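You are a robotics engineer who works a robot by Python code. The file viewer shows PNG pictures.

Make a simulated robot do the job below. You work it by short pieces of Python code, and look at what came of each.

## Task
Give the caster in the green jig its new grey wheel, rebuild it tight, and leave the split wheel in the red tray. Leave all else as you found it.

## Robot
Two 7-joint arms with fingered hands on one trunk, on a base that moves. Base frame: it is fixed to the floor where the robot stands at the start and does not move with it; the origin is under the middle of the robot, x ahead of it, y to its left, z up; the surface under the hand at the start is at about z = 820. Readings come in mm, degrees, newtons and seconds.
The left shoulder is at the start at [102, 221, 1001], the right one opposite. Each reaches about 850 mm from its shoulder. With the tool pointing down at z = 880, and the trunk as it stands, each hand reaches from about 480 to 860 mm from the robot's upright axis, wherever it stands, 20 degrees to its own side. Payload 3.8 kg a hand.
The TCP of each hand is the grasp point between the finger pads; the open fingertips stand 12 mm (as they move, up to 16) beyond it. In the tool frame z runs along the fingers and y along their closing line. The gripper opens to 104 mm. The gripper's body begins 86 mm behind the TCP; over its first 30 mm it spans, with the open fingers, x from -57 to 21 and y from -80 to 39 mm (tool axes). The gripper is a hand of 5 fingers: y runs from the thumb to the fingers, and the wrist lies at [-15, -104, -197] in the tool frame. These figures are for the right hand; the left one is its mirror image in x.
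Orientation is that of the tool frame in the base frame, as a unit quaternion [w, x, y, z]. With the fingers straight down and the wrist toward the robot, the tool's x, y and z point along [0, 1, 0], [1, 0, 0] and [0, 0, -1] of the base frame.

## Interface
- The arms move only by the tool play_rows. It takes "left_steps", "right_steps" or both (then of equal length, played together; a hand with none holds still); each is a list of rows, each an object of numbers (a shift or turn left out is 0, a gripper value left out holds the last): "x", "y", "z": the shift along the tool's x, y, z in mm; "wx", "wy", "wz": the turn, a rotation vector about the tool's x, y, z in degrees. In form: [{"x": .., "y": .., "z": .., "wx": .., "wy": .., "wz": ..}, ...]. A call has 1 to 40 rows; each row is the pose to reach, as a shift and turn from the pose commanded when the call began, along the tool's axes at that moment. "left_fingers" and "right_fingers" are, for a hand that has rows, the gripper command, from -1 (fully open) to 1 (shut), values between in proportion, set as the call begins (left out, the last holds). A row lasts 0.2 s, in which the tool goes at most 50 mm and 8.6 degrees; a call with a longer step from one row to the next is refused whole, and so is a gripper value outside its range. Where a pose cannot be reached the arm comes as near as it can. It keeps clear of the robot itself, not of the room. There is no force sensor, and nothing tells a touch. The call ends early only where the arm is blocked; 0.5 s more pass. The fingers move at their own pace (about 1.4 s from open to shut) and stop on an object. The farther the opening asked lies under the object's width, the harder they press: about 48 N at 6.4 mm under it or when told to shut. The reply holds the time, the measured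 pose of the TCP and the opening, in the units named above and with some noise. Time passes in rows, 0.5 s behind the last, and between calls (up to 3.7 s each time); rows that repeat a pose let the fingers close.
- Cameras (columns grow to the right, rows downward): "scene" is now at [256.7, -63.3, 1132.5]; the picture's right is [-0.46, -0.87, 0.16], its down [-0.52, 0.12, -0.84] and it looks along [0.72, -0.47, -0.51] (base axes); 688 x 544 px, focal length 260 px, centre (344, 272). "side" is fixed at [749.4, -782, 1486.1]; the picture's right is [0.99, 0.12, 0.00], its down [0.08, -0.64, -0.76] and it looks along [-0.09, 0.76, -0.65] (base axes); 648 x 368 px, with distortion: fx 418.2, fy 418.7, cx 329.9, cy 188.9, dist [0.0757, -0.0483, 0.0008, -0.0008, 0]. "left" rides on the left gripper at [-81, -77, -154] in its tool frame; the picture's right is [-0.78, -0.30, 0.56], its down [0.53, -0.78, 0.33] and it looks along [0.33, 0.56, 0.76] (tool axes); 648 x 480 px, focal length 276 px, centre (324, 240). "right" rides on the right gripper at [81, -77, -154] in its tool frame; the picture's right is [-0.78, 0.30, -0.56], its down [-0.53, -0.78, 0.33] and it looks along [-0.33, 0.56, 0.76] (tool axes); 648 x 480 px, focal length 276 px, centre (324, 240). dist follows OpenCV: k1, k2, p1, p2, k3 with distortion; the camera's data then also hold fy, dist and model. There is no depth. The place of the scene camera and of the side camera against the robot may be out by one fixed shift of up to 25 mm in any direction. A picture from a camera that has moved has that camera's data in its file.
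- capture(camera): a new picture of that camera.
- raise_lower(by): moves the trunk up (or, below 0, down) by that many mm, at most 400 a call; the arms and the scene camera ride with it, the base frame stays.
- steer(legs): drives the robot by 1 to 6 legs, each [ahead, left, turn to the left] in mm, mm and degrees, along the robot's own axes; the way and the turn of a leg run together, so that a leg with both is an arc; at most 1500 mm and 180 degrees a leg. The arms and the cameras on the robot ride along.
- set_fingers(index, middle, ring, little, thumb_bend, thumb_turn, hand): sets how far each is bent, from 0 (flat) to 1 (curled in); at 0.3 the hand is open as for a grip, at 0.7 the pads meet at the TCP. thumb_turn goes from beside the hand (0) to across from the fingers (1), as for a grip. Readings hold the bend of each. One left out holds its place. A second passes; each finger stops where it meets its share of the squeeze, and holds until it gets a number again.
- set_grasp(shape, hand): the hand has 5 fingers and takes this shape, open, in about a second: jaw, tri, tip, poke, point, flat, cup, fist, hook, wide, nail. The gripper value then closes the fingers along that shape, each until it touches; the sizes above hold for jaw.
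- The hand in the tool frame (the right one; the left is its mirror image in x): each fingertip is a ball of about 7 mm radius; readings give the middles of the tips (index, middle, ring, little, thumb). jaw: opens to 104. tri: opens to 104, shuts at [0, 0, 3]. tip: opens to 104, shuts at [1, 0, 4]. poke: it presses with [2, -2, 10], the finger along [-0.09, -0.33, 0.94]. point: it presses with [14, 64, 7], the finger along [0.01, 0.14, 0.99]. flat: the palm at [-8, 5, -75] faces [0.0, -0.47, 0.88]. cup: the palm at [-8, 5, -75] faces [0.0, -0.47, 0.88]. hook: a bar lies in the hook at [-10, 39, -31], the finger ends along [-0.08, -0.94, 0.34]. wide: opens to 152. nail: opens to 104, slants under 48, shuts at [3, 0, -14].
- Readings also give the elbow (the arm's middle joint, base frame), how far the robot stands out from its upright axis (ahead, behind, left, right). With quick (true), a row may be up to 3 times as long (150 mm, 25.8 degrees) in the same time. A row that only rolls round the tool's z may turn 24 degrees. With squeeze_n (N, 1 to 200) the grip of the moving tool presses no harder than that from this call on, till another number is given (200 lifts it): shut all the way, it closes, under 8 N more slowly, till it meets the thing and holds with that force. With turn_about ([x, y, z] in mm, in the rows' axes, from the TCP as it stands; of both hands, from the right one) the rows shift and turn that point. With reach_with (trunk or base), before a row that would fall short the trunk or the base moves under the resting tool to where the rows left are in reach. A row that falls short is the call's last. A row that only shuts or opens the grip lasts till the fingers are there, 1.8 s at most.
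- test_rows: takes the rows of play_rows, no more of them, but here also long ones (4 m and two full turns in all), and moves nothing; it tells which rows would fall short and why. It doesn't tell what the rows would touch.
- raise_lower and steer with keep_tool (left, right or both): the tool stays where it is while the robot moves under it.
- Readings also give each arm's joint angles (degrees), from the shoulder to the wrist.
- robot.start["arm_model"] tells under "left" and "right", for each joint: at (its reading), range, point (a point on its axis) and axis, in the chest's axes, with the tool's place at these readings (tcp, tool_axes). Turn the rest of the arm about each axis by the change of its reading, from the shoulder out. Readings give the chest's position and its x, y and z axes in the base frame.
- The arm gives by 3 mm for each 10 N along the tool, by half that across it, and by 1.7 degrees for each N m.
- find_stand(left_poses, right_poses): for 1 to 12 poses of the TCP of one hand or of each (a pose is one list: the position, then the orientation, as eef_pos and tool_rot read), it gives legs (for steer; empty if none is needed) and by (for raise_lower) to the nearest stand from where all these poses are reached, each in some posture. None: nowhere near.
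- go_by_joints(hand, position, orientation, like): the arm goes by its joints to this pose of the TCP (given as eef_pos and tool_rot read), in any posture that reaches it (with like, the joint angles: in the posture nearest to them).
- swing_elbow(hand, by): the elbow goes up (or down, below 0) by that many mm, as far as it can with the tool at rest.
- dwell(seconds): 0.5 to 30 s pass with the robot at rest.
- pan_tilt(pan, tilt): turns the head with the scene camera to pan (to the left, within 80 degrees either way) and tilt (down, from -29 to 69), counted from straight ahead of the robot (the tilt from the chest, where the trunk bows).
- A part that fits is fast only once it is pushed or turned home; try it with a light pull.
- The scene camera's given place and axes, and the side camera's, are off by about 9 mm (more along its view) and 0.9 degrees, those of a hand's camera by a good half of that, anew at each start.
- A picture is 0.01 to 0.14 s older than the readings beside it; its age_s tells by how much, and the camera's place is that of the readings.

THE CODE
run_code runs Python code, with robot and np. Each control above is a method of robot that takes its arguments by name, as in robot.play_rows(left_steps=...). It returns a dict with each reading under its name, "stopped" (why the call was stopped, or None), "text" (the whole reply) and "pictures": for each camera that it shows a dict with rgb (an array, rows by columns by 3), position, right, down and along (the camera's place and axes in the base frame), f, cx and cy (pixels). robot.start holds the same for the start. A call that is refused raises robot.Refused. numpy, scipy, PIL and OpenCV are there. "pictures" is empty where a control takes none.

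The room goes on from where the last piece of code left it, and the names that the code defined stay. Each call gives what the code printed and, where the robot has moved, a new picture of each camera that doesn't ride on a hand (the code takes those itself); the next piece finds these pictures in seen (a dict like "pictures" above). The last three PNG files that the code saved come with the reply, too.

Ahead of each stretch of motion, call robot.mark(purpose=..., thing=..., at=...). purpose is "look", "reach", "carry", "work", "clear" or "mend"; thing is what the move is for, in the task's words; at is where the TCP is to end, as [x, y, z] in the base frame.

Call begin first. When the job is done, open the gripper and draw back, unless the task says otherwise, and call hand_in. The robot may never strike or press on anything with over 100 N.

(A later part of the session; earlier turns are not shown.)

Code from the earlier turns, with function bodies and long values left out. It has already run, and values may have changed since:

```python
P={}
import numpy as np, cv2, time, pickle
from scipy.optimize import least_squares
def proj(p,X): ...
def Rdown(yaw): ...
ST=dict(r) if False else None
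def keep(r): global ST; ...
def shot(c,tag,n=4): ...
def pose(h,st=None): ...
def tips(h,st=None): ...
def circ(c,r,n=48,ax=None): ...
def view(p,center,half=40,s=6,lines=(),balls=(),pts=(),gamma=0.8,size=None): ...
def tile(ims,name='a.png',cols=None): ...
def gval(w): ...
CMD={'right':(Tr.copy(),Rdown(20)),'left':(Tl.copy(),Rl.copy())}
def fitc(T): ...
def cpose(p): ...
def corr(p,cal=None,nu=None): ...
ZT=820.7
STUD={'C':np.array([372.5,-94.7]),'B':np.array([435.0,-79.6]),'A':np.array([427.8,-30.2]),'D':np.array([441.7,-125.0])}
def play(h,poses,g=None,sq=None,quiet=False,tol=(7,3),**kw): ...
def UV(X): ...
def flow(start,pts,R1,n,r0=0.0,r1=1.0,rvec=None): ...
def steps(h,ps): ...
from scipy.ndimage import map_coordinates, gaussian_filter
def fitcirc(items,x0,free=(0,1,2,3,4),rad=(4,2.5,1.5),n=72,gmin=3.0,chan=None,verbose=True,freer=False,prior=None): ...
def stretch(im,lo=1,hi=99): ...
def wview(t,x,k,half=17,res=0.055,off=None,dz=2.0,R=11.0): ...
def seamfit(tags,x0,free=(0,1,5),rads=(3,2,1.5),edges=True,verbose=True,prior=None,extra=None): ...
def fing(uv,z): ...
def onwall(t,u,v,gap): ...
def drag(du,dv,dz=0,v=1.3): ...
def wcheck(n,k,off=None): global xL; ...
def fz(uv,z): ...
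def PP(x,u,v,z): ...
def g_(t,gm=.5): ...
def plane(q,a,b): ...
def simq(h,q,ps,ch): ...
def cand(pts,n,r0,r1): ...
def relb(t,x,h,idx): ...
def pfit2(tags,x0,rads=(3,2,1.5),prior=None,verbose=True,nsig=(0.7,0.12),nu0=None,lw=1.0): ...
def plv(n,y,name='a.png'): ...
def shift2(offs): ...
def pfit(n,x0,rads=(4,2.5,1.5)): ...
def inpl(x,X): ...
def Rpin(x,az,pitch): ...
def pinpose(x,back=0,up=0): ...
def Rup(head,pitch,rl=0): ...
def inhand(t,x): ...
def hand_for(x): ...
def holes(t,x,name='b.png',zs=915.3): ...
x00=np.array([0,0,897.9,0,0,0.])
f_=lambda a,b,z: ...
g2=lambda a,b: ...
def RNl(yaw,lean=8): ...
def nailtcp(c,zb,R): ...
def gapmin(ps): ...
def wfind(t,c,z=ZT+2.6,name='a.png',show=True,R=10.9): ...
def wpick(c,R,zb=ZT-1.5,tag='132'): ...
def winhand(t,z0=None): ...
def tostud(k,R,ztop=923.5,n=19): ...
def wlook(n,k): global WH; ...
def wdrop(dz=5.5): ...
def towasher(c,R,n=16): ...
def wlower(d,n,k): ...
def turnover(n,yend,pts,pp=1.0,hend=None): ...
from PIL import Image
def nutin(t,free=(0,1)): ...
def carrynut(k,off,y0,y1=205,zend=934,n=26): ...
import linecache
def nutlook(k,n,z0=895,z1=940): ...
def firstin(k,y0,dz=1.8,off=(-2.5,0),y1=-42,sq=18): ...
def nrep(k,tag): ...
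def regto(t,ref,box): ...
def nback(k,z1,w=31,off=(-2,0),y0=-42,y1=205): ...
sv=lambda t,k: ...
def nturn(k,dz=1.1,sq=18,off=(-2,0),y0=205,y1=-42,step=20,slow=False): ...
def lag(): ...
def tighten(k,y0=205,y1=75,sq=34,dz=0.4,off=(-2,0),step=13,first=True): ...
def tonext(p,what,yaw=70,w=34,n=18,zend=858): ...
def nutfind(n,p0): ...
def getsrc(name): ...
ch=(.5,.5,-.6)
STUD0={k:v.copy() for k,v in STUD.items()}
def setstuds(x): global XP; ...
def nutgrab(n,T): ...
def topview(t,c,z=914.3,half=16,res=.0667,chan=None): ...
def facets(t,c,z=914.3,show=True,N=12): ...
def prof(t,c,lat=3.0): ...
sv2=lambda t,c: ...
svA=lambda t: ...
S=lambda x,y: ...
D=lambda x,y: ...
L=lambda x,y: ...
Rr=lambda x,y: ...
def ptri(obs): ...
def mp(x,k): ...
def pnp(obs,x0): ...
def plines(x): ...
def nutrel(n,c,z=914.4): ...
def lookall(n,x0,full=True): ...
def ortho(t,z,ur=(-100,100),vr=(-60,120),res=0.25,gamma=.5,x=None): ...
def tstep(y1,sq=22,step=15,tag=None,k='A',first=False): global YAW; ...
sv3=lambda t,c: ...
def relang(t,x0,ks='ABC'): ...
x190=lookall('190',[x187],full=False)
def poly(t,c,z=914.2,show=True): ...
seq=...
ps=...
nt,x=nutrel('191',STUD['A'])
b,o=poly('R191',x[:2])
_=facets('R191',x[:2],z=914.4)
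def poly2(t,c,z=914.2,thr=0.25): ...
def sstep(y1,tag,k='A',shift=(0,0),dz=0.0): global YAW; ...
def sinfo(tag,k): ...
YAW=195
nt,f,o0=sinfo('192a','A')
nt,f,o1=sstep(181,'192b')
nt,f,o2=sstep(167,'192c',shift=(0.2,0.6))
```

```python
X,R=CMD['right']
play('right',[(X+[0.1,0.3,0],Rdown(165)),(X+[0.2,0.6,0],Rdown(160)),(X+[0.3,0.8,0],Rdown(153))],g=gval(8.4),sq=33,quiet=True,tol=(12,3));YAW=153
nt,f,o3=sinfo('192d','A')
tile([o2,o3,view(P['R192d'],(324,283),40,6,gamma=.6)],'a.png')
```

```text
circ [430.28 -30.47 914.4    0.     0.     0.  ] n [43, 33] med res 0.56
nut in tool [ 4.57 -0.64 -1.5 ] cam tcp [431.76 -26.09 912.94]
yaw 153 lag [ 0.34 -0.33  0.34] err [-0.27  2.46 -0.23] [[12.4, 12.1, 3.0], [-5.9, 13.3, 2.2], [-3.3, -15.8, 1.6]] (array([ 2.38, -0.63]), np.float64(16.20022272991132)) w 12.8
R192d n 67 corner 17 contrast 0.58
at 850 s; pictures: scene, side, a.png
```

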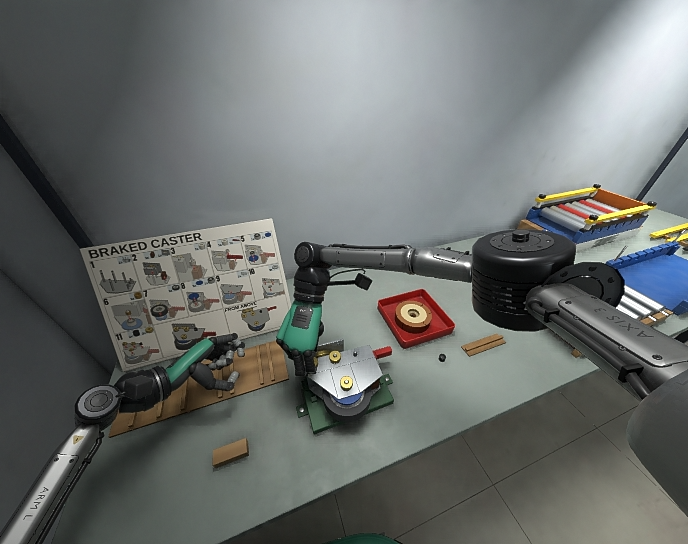

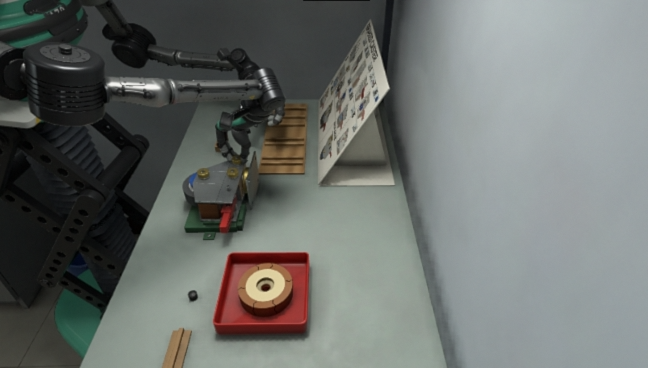

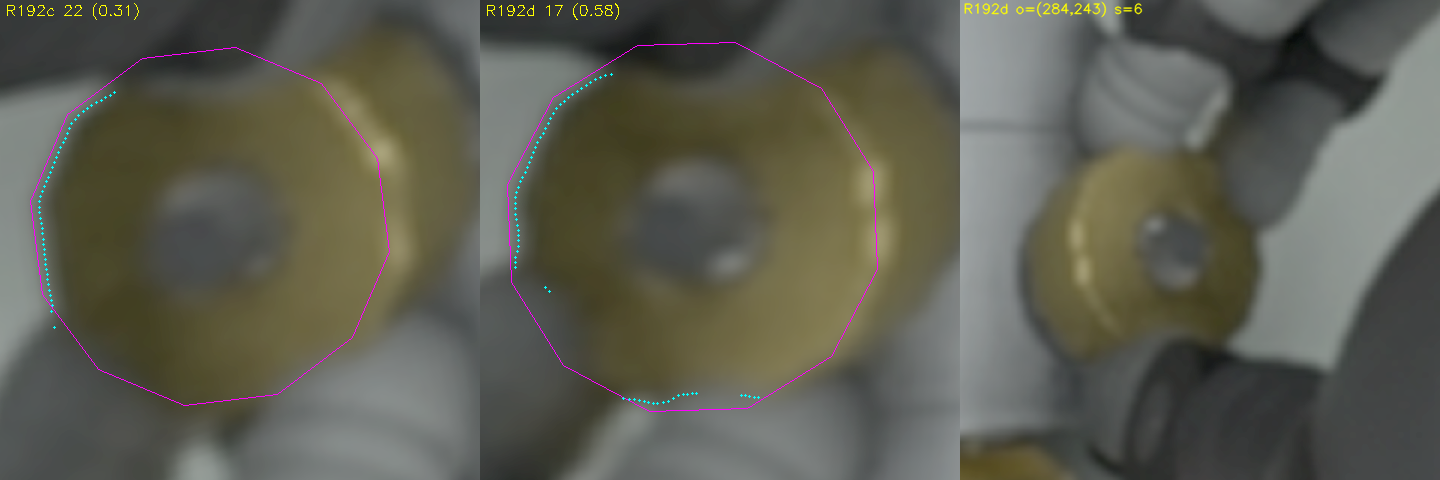

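```python
ims=[]
for t,c,x0 in(('tC4R',(372,-93.3),[-2,1,897.9,0,0,-1.9]),('tC5R',(373.5,-91.5),[-2,1,897.9,0,0,-1.9]),('oC5R',(372,-93.3),[-2,.5,897.9,0,0,-1.9]),('tC6R',(373,-94.5),[0.3,.7,897.9,0,0,-.2]),('R159',(371.4,-94),[-.4,0,897.9,0,0,-.8]),('R160',(371.6,-94),[-.4,0,897.9,0,0,-.8]),('R162',(373.5,-93.5),[-.9,.7,897.9,0,0,-1.4]),('R190',(372.2,-90.5),x190),
              ('tB5R',(435,-80),x00),('oB5R',(435.2,-80),[-.5,.5,897.9,0,0,-.7]),('tB6R',(437.6,-78),[-2,1.6,897.9,0,0,-1.75]),('R159',(435,-79.7),[-.4,0,897.9,0,0,-.8])):
    x=seamfit([t],x0,rads=(2.5,1.5),verbose=False);print('yaw %.1f'%x[5],end=' ');ims.append(poly2(t,c)[1])
tile(ims,'a.png',cols=4)
for t in('R14','R15','R16','R17','R18','R19'):poly2(t,STUD0['C'])
```

```text
yaw -2.0 tC4R n 72 corner 24 contrast 0.57
yaw -1.9 tC5R n 95 corner 11 contrast 0.81
yaw -1.8 oC5R n 56 corner 19 contrast 0.76
yaw 0.4 tC6R n 26 corner 24 contrast 0.40
yaw -0.2 R159 n 30 corner 16 contrast 0.63
yaw -0.3 R160 n 53 corner 24 contrast 0.74
yaw -1.3 R162 n 37 corner 15 contrast 0.21
yaw -3.2 R190 n 114 corner 13 contrast 0.28
yaw -0.9 tB5R n 77 corner 19 contrast 0.80
yaw -0.3 oB5R n 81 corner 14 contrast 0.61
yaw -1.7 tB6R n 56 corner 23 contrast 0.69
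yaw -0.2 R159 n 66 corner 21 contrast 0.69
R14 n 109 corner 11 contrast 0.62
R15 n 63 corner 12 contrast 0.53
R16 n 71 corner 8 contrast 0.67
R17 n 106 corner 27 contrast 0.81
R18 n 83 corner 9 contrast 0.72
R19 n 96 corner 16 contrast 0.55
at 850 s; pictures: a.png
```

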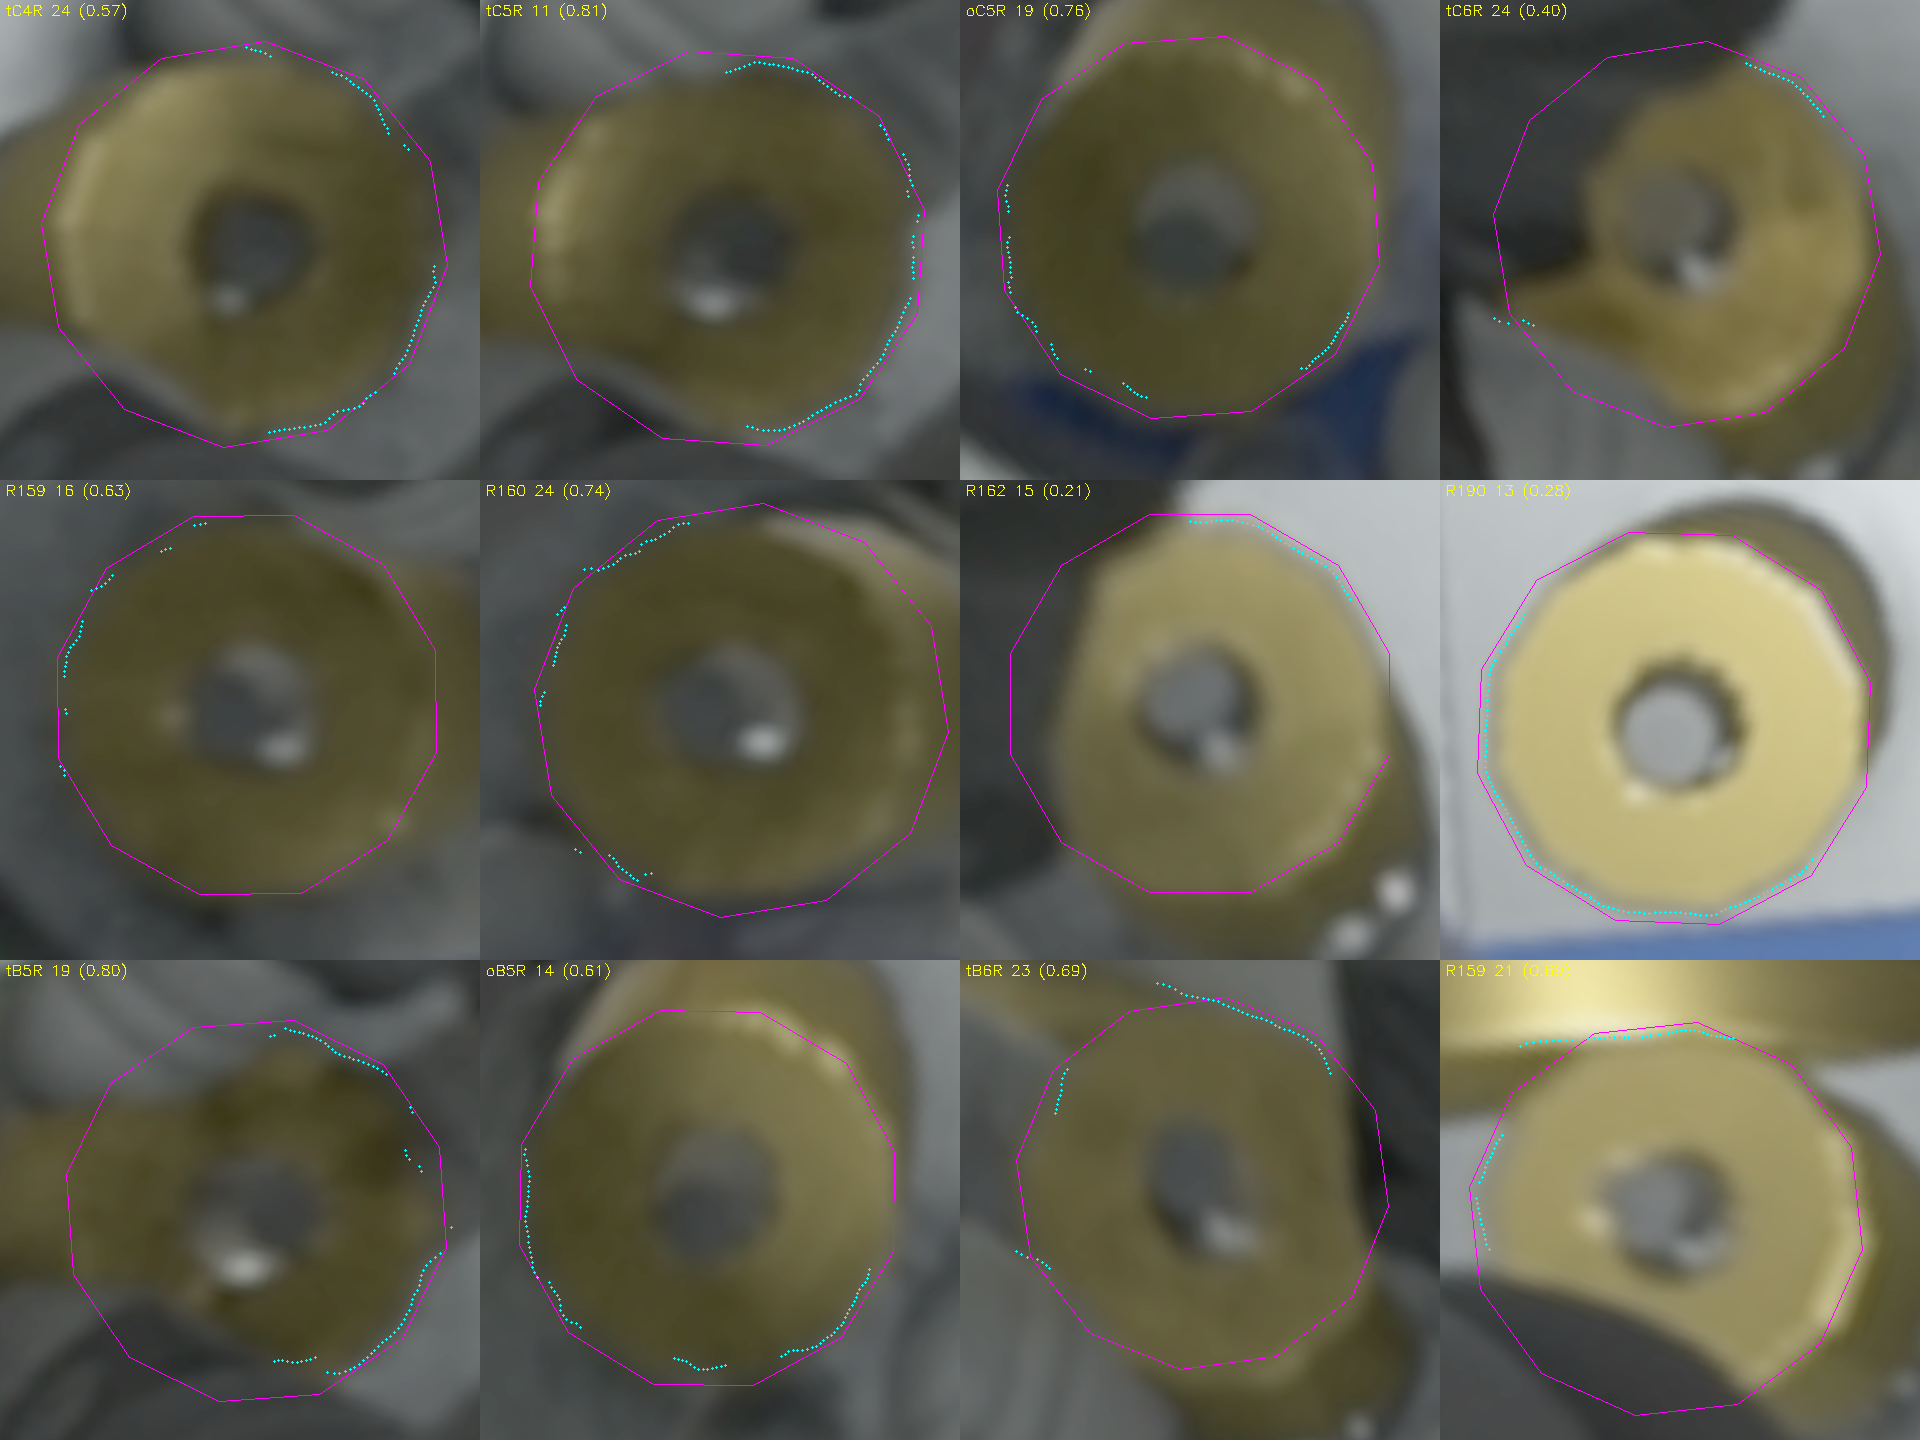

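```python
X,R=CMD['right']
robot.mark(purpose='clear',thing='the tightened left nut',at=(X+[0,0,25]).round(1).tolist())
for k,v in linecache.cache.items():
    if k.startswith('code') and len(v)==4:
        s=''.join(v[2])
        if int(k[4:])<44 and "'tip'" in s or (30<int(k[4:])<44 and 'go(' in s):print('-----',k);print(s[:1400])
for t in['R5','R6','R7','R8','R9','R10','R11','R12','R13']:
    s=P[t].get('st')
    if s:X_,R_=pose('right',s);print(t,s['time'],X_,round(np.degrees(np.arctan2(R_[1,1],R_[0,1])),1),s['right_shape'],s['right_gripper_width'],np.array(s['right_fingertips'])[[0,1,4]].tolist())
```

```text
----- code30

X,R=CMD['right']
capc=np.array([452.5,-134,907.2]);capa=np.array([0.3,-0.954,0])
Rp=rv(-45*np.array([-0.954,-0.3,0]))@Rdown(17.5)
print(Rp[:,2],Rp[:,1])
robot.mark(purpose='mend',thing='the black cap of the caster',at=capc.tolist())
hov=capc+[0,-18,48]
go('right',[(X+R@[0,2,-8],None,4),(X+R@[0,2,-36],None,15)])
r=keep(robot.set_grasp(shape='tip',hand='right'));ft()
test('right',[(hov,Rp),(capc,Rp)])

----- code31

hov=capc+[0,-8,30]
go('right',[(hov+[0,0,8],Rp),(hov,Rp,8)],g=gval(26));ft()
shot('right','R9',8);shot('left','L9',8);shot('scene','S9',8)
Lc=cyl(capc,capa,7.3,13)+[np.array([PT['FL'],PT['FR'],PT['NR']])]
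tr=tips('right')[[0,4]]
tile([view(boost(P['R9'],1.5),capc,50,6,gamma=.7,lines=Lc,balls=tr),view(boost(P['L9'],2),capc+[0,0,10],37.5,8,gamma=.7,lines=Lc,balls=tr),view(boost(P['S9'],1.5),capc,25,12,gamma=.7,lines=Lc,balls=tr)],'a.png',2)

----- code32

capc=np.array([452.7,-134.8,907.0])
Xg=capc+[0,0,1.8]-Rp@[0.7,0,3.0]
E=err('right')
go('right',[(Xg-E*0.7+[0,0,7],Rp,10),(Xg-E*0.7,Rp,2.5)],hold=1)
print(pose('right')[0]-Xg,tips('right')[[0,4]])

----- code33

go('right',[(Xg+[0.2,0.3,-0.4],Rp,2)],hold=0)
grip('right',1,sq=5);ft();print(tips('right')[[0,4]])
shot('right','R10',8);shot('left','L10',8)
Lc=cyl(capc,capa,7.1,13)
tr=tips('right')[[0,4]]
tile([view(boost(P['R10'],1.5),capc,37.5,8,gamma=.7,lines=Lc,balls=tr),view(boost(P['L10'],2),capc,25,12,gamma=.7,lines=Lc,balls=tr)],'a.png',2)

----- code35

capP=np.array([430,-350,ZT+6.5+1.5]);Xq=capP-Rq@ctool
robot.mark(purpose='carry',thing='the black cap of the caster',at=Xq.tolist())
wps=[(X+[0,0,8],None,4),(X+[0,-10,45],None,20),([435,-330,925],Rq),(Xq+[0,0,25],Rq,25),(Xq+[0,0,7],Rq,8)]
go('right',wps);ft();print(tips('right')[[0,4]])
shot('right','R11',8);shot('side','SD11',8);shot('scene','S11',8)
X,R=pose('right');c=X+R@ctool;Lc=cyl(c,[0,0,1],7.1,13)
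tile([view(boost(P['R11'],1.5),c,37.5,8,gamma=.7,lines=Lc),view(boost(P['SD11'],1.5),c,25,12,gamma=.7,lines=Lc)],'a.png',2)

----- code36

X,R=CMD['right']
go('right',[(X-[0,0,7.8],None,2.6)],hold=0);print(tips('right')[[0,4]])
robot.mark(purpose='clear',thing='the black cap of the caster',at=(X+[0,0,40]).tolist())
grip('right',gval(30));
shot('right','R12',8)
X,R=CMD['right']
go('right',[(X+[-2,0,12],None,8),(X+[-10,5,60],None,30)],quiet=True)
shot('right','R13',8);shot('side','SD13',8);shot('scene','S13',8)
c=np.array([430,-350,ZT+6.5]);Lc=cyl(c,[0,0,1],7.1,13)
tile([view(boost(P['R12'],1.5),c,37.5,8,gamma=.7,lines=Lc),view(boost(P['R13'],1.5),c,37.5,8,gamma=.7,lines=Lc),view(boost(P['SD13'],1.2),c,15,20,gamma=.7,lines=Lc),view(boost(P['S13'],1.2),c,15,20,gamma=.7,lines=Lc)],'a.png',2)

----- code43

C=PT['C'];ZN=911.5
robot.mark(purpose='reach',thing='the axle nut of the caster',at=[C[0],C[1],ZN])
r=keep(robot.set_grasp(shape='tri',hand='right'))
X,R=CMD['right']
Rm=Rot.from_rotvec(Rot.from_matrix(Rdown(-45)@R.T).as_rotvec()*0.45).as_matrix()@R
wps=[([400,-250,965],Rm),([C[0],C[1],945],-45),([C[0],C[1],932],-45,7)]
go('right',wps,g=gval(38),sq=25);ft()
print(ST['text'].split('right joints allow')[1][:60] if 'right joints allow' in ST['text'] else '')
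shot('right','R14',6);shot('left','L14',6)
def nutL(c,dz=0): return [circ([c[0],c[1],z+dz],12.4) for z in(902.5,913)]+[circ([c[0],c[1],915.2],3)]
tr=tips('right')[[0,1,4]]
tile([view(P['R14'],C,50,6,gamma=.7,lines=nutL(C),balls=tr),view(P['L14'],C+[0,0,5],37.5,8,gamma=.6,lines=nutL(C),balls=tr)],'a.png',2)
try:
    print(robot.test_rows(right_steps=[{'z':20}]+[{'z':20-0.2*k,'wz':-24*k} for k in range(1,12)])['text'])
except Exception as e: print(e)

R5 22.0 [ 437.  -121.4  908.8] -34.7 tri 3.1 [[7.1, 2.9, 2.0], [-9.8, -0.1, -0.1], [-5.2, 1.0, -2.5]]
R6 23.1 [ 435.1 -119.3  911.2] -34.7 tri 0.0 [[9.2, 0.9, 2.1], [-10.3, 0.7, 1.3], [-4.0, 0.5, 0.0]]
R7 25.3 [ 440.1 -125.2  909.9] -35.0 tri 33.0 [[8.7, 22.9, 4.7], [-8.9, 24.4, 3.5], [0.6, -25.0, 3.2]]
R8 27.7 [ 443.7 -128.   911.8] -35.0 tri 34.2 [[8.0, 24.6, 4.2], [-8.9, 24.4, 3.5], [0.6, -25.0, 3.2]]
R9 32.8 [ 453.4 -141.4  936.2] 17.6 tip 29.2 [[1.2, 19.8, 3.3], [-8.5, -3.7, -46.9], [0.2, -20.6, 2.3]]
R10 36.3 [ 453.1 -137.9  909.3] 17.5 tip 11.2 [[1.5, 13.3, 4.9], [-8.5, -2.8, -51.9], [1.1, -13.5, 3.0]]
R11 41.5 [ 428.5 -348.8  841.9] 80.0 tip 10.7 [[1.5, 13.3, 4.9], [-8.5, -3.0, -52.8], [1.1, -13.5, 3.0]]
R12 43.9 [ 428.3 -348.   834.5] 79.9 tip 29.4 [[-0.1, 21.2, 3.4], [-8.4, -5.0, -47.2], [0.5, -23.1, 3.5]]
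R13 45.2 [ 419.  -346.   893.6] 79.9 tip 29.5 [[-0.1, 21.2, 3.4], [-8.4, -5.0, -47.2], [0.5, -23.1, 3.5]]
at 850 s; pictures: none, as the robot has not moved
```

```python
X,R=CMD['right'];T=np.array([429.5,-349.,900])
robot.mark(purpose='reach',thing='the black cap of the caster',at=[429.5,-349,834.5])
ps=[(X,R),(X,R),(X+[0,0,1.5],R)]+flow((X+[0,0,1.5],R),[X+[0,0,42],[431,-90,960],[430,-300,945],T],80,17,0.15,0.95)
print(steps('right',ps));play('right',ps,g=gval(31),sq=20)
r=keep(robot.set_grasp(shape='tip',hand='right'))
play('right',flow(CMD['right'],[[429.5,-349,856]],None,8),g=gval(26),sq=5)
p=shot('right','R193',8);shot('left','L193',8);shot('scene','S193',6);shot('side','SD193',6)
x=fitcirc([('R193',6.9,0,-1,None)],[430.5,-348,ZT+13,0,0],free=(0,1),rad=(5,3,2,1.5));print(cpose(p)[0],ST['right_fingertips'])
tile([view(p,[430,-348,830],60,8,gamma=.6,lines=[circ([x[0],x[1],z],7.1) for z in(ZT,ZT+13)]),view(P['L193'],(500,270),120,4)],'a.png')
```

```text
(np.float64(39.1), np.float64(7.0))
right t 854.8 pos [ 428.1 -347.7  896.8] yaw 79.9 err [-1.4  1.3 -3.2] [ 0.58  0.06 -0.1 ] w 30.8 
right t 857.8 pos [ 429.  -348.9  855.5] yaw 79.9 err [-0.5  0.1 -0.5] [ 0.8  -0.07 -0.1 ] w 26.8 
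circ [ 431.41 -347.92  833.7     0.      0.      0.  ] n [56] med res 0.24
[ 428.23 -348.01  855.02] [[-0.1, 19.3, 4.5], [-8.4, -3.7, -46.9], [-24.9, -6.9, -55.3], [-36.7, -7.8, -61.8], [-0.5, -20.9, 2.8]]
at 858 s; pictures: scene, side, a.png
```

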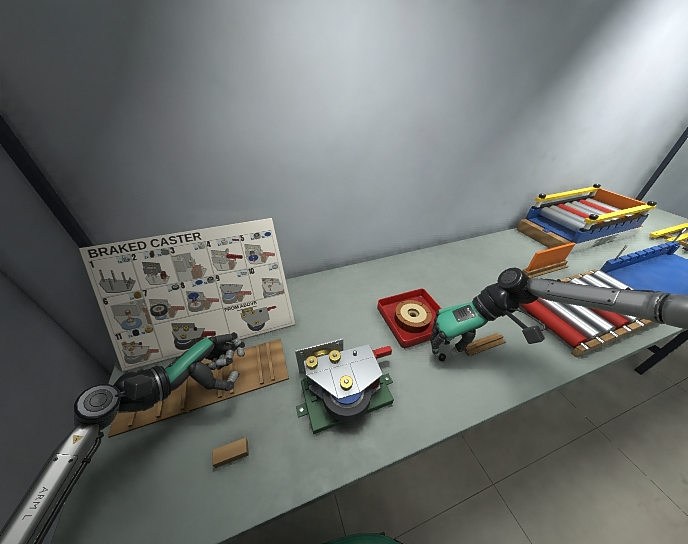

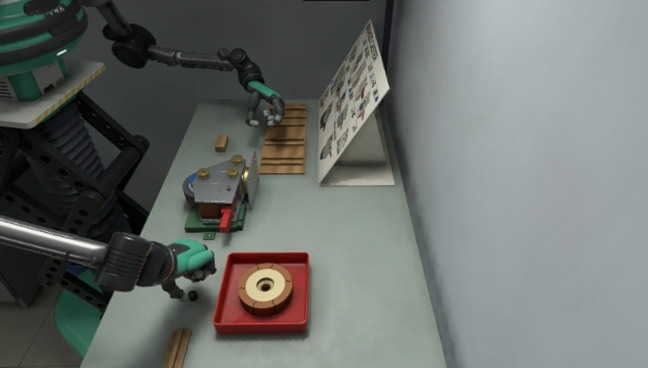

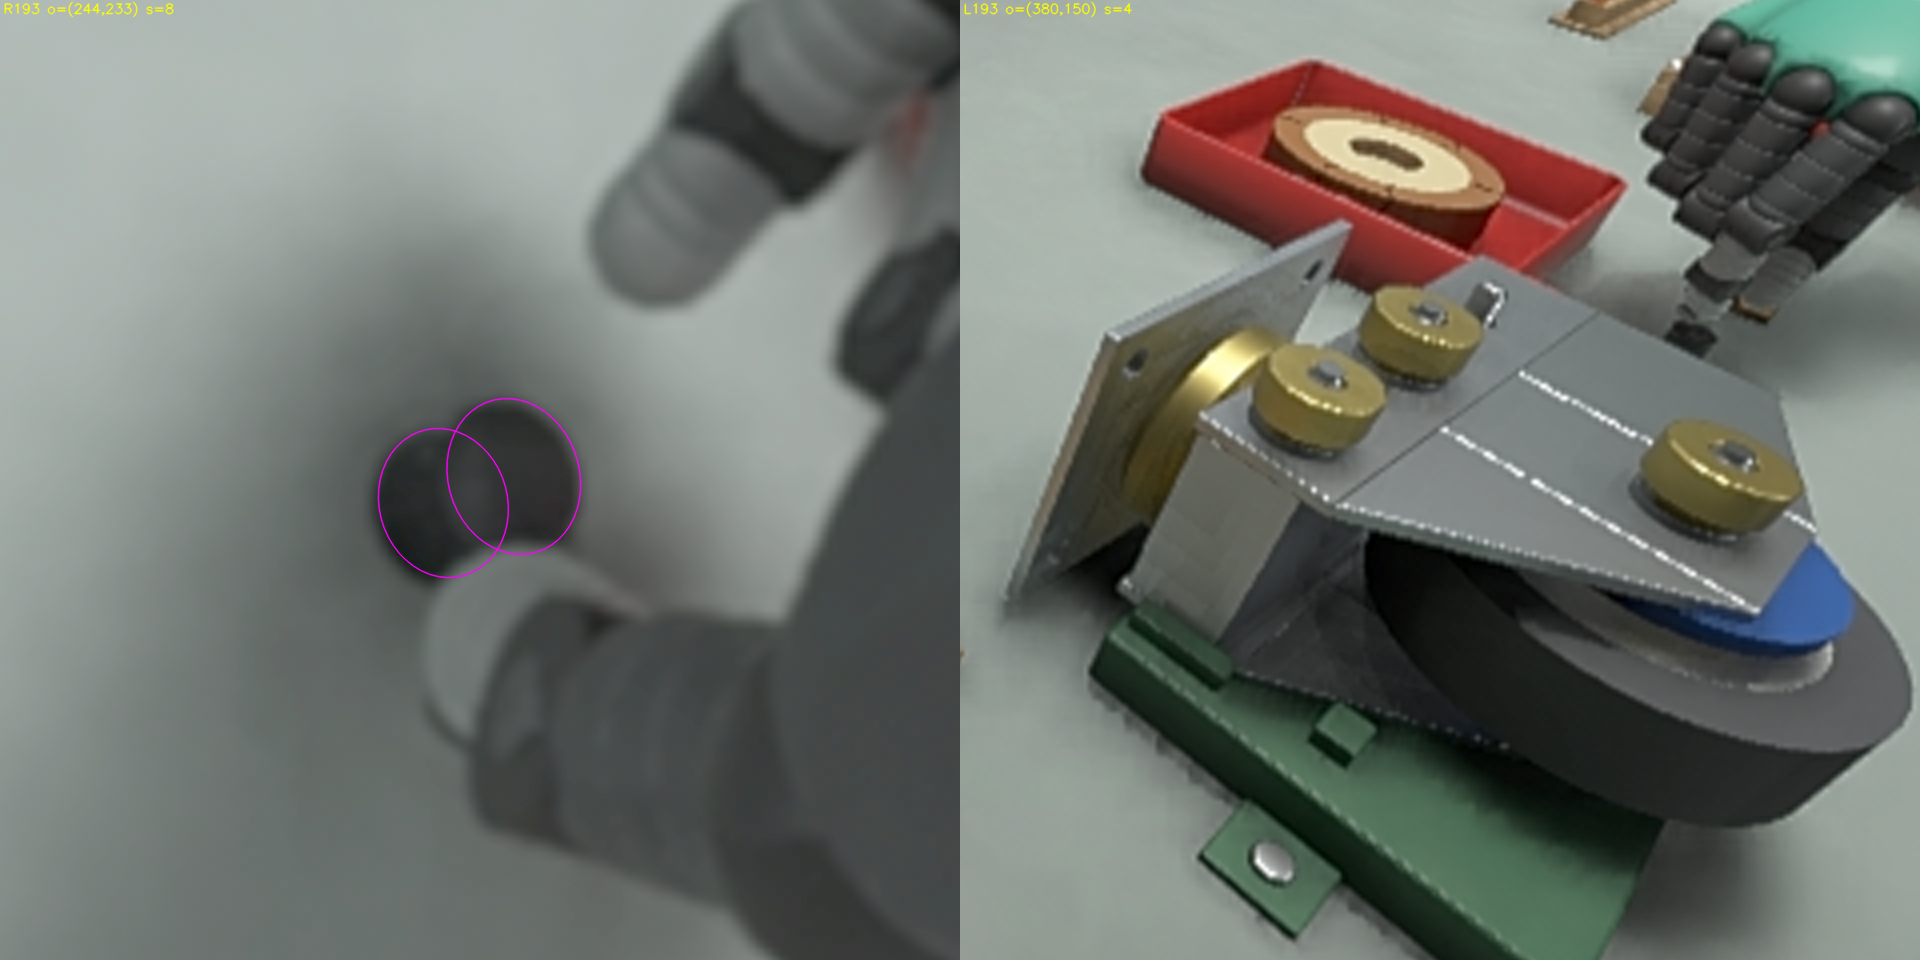

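```python
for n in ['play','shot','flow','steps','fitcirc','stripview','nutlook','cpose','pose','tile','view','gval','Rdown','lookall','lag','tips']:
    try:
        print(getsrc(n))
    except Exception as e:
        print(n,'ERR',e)
print(CMD['right'], pose('right'))
```

```text
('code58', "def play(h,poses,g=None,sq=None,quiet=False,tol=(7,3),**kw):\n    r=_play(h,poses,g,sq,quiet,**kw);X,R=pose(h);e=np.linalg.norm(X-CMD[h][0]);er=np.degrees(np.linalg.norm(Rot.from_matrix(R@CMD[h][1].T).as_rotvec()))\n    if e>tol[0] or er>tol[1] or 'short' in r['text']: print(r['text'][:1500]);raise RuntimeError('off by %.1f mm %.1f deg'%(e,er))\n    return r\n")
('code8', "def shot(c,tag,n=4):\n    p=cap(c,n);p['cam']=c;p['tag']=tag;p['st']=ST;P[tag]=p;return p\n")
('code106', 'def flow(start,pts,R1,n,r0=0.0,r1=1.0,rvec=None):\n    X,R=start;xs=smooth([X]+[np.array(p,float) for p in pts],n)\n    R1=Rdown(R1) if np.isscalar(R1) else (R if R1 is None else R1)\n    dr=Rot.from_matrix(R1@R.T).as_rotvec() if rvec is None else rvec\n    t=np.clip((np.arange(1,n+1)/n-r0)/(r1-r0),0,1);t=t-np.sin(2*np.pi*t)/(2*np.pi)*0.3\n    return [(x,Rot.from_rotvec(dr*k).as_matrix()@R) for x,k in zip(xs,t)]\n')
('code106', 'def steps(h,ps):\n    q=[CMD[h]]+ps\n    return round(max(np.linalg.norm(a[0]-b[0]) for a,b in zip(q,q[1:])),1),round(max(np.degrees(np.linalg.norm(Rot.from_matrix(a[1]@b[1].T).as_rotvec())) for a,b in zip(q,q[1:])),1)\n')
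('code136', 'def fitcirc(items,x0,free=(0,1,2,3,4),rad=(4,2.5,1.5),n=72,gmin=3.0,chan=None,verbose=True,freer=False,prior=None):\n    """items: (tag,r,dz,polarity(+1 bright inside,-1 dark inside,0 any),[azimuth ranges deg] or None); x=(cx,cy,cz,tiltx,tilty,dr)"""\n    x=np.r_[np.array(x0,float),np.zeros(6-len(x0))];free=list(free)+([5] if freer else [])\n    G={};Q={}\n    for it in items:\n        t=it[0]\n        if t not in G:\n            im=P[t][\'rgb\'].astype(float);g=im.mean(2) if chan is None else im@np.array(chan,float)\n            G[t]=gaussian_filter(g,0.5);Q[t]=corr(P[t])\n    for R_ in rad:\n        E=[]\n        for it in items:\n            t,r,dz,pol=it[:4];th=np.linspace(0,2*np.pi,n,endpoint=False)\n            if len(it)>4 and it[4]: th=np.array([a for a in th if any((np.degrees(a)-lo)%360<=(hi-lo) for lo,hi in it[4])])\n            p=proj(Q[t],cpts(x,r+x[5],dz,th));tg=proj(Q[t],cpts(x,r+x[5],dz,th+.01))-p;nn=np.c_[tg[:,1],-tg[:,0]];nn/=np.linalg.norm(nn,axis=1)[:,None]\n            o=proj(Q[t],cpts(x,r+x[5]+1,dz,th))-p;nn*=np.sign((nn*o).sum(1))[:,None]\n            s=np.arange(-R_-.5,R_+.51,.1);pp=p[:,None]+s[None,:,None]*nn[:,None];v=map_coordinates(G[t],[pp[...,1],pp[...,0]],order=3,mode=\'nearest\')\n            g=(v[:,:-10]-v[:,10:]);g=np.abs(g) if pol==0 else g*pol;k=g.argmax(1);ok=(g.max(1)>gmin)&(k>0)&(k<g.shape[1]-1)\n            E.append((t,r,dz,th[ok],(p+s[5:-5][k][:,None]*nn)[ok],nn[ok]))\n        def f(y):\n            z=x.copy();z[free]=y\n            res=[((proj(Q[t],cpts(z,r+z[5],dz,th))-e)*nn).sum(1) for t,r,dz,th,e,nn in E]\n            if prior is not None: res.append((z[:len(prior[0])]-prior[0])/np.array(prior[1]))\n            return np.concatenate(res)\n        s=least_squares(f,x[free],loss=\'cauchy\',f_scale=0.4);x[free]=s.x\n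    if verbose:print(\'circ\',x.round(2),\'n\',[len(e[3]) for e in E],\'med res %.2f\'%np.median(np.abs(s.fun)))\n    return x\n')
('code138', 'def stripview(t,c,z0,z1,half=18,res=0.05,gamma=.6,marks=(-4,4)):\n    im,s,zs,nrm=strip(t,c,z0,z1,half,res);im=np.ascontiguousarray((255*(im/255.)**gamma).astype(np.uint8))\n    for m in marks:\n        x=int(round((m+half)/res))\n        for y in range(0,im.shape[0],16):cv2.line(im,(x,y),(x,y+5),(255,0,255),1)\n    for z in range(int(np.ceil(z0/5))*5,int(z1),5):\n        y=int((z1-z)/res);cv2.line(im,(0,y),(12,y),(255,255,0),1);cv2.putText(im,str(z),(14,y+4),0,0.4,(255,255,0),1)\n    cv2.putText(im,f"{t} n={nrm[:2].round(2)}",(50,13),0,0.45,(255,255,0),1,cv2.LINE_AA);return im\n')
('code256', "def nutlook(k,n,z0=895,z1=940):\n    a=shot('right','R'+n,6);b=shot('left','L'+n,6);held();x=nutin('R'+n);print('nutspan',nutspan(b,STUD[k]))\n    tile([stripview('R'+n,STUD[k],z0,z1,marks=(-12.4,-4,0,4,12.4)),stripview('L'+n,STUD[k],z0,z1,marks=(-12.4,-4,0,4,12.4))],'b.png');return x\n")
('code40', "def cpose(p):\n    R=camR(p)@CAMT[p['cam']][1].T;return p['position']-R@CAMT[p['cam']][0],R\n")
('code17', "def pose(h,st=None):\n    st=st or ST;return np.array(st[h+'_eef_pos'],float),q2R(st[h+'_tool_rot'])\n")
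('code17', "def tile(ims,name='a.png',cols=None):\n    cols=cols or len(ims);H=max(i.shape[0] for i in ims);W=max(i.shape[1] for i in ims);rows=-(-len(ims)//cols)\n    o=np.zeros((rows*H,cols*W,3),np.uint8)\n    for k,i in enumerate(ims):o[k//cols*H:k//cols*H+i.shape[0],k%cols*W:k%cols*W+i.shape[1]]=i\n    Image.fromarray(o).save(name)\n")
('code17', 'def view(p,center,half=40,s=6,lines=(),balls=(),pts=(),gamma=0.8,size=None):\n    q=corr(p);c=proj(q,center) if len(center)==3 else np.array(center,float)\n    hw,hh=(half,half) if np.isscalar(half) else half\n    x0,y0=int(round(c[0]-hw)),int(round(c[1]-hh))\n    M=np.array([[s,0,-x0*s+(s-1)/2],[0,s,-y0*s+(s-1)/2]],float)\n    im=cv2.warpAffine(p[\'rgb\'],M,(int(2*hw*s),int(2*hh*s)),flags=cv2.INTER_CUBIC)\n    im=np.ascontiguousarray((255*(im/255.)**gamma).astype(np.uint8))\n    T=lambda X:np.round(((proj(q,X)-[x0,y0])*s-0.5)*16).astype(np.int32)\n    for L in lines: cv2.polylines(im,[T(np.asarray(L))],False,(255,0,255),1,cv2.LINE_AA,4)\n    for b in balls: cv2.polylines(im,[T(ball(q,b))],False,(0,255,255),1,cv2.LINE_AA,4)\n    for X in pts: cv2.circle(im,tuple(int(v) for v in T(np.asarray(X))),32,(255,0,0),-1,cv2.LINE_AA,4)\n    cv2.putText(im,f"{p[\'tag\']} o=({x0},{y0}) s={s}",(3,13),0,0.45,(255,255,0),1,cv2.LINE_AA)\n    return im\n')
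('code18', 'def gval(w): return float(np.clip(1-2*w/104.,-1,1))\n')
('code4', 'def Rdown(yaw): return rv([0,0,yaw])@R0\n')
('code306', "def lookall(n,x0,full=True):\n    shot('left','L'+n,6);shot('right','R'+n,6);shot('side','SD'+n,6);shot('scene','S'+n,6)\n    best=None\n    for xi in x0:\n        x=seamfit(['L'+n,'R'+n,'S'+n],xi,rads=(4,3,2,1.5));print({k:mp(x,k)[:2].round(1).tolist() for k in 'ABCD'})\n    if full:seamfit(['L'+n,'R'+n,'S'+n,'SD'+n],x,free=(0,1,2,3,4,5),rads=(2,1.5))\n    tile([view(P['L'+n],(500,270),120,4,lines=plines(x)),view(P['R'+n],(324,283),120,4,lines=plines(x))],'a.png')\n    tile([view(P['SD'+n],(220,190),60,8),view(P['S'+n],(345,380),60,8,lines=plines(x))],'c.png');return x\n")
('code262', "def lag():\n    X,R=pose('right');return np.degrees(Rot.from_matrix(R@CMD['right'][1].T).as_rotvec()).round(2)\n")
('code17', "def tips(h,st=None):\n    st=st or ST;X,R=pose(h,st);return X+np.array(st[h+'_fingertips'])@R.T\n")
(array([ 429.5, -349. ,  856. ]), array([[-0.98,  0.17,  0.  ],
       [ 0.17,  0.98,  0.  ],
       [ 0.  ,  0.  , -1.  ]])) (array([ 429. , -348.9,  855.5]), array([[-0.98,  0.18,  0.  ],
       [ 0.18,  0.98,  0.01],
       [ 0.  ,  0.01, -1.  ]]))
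at 858 s; pictures: none, as the robot has not moved
```

```python
a=shot('right','R194',6);b=shot('left','L194',6);s=shot('scene','S194',6)
print(np.array(ST['right_fingertips']).round(1), ST['right_opening'] if 'right_opening' in ST else [k for k in ST if 'right' in k])
x=fitcirc([('R194',6.9,0,-1,None)],[431.4,-347.9,ZT+13,0,0],free=(0,1))
tile([view(a,[431.4,-347.9,ZT+13],100,4,balls=list(tips('right')[[0,4]])),view(s,[431.4,-347.9,ZT+13],100,4)],'a.png')
Image.fromarray(b['rgb']).save('b.png')
print(cpose(a)[0], tips('right').round(1))
```

```text
[[ -0.1  19.3   4.5]
 [ -8.4  -3.7 -46.9]
 [-24.9  -6.9 -55.3]
 [-36.7  -7.8 -61.8]
 [ -0.5 -20.9   2.8]] ['right_eef_pos', 'right_tool_rot', 'right_gripper_width', 'right_shape', 'right_bend', 'right_fingertips', 'right_joint angles', 'right_elbow', "right joints allow a turn about the tool's z of"]
circ [ 431.44 -347.92  833.7     0.      0.      0.  ] n [54] med res 0.29
[ 428.23 -348.01  855.02] [[ 432.5 -329.9  851.3]
 [ 436.6 -354.7  902.3]
 [ 452.2 -360.8  910.7]
 [ 463.7 -363.9  917.1]
 [ 425.8 -369.5  852.4]]
at 858 s; pictures: a.png, b.png
```

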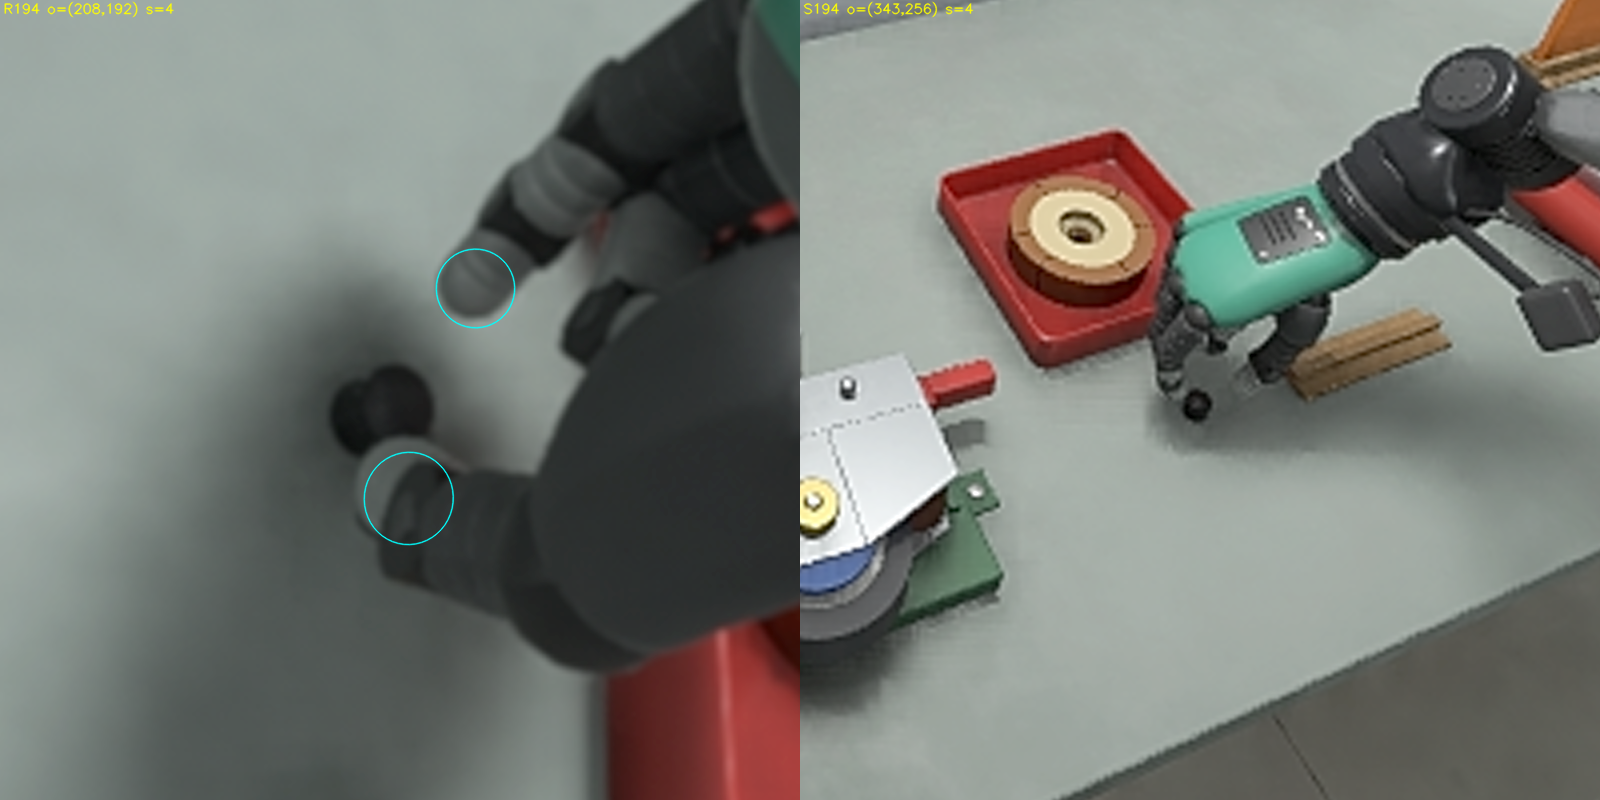

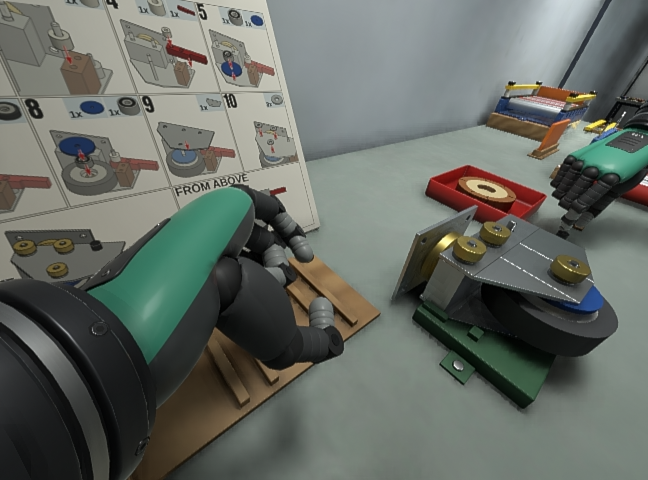

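```python
robot.mark(purpose='reach',thing='the black cap',at=[432.8,-349,834.2])
R=Rdown(80)
ps=[(np.array(p,float),R) for p in [(431.6,-349,848),(432.6,-349,840.5),(432.8,-349,835.8),(432.8,-349,834.2)]]
play('right',ps)
a=shot('right','R195',6);s=shot('scene','S195',6)
x=fitcirc([('R195',6.9,0,-1,None)],[431.4,-347.9,ZT+13,0,0],free=(0,1))
X,Rr=cpose(a);print(X,Rr.T@(x[:3]-X))
print(np.array(ST['right_fingertips']).round(1)[[0,4]])
tile([view(a,[431.4,-347.9,ZT+13],60,6,lines=[circ(x[:3],6.9)]),view(s,[431.4,-347.9,ZT+13],40,9)],'a.png')
```

```text
right t 858.9 pos [ 430.9 -349.7  833.2] yaw 79.9 err [-1.9 -0.7 -1. ] [ 0.81  0.04 -0.1 ] w 25.1 
circ [ 431.14 -349.87  833.7     0.      0.      0.  ] n [43] med res 0.35
[ 432.32 -349.82  832.83] [ 1.15 -0.25 -0.86]
[[ -0.8  20.6   3.9]
 [ -0.5 -20.9   2.8]]
at 859 s; pictures: scene, side, a.png
```

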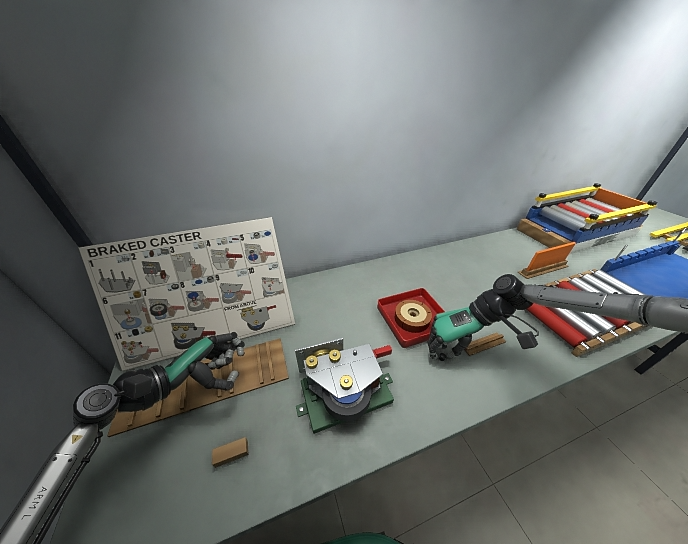

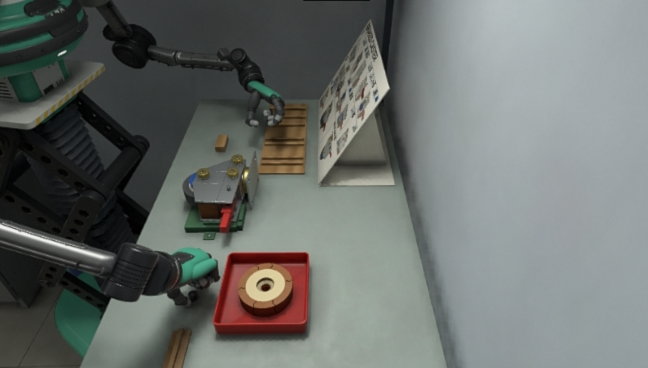

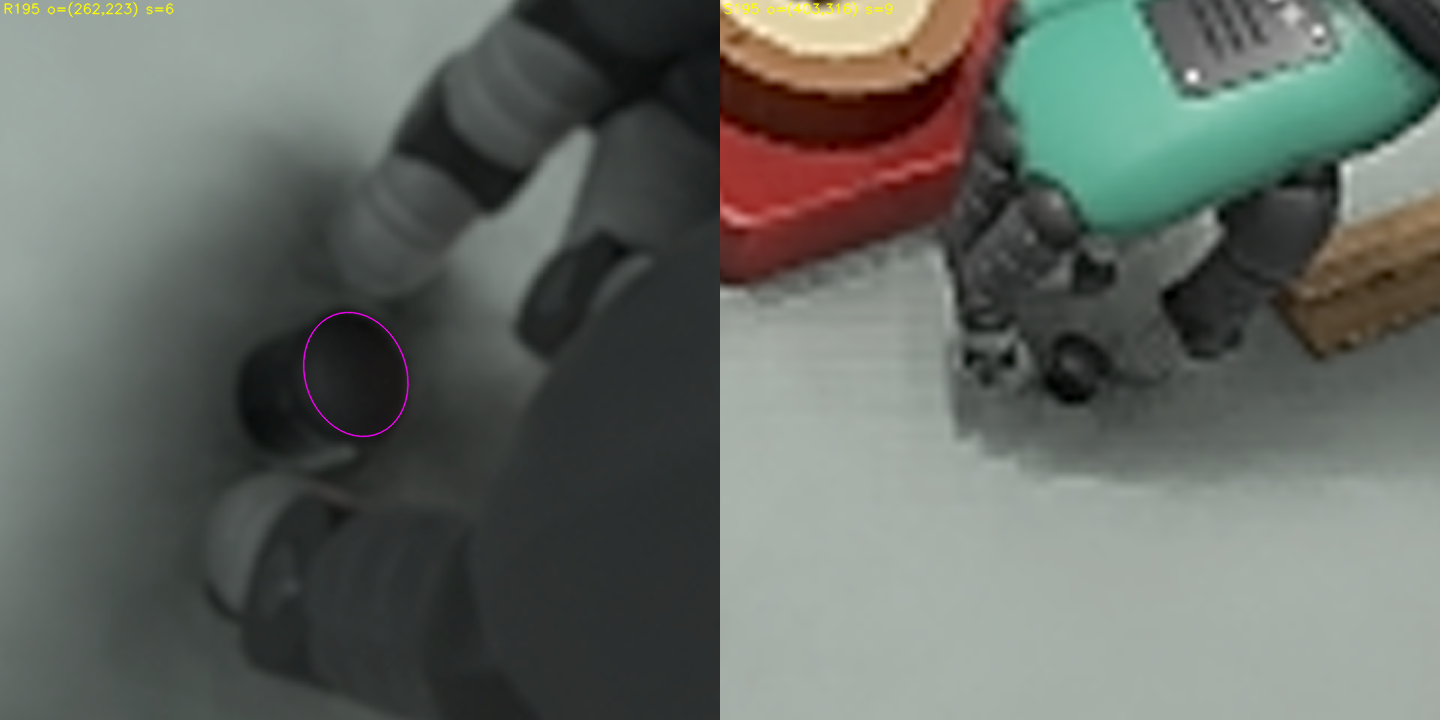

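```python
c=CMD['right']
play('right',[c]*4,g=1,sq=5)
a=shot('right','R196',6);s=shot('scene','S196',6)
print(np.array(ST['right_fingertips']).round(1)[[0,4]])
x=fitcirc([('R196',6.9,0,-1,None)],[431.2,-349.8,ZT+13,0,0],free=(0,1))
X,Rr=cpose(a);print(X,Rr.T@(x[:3]-X))
tile([view(a,[431.4,-347.9,ZT+13],60,6,lines=[circ(x[:3],6.9)],gamma=.55),view(s,[431.4,-347.9,ZT+13],40,9)],'a.png')
```

```text
right t 860.7 pos [ 430.8 -349.7  833.3] yaw 79.9 err [-2.  -0.7 -0.9] [ 0.8  -0.07 -0.1 ] w 11.1 
[[  0.   13.4   4.4]
 [ -0.3 -12.1   3.2]]
circ [ 432.27 -347.37  833.7     0.      0.      0.  ] n [52] med res 0.23
[ 432.25 -349.89  832.83] [ 0.43  2.49 -0.84]
at 861 s; pictures: scene, side, a.png
```

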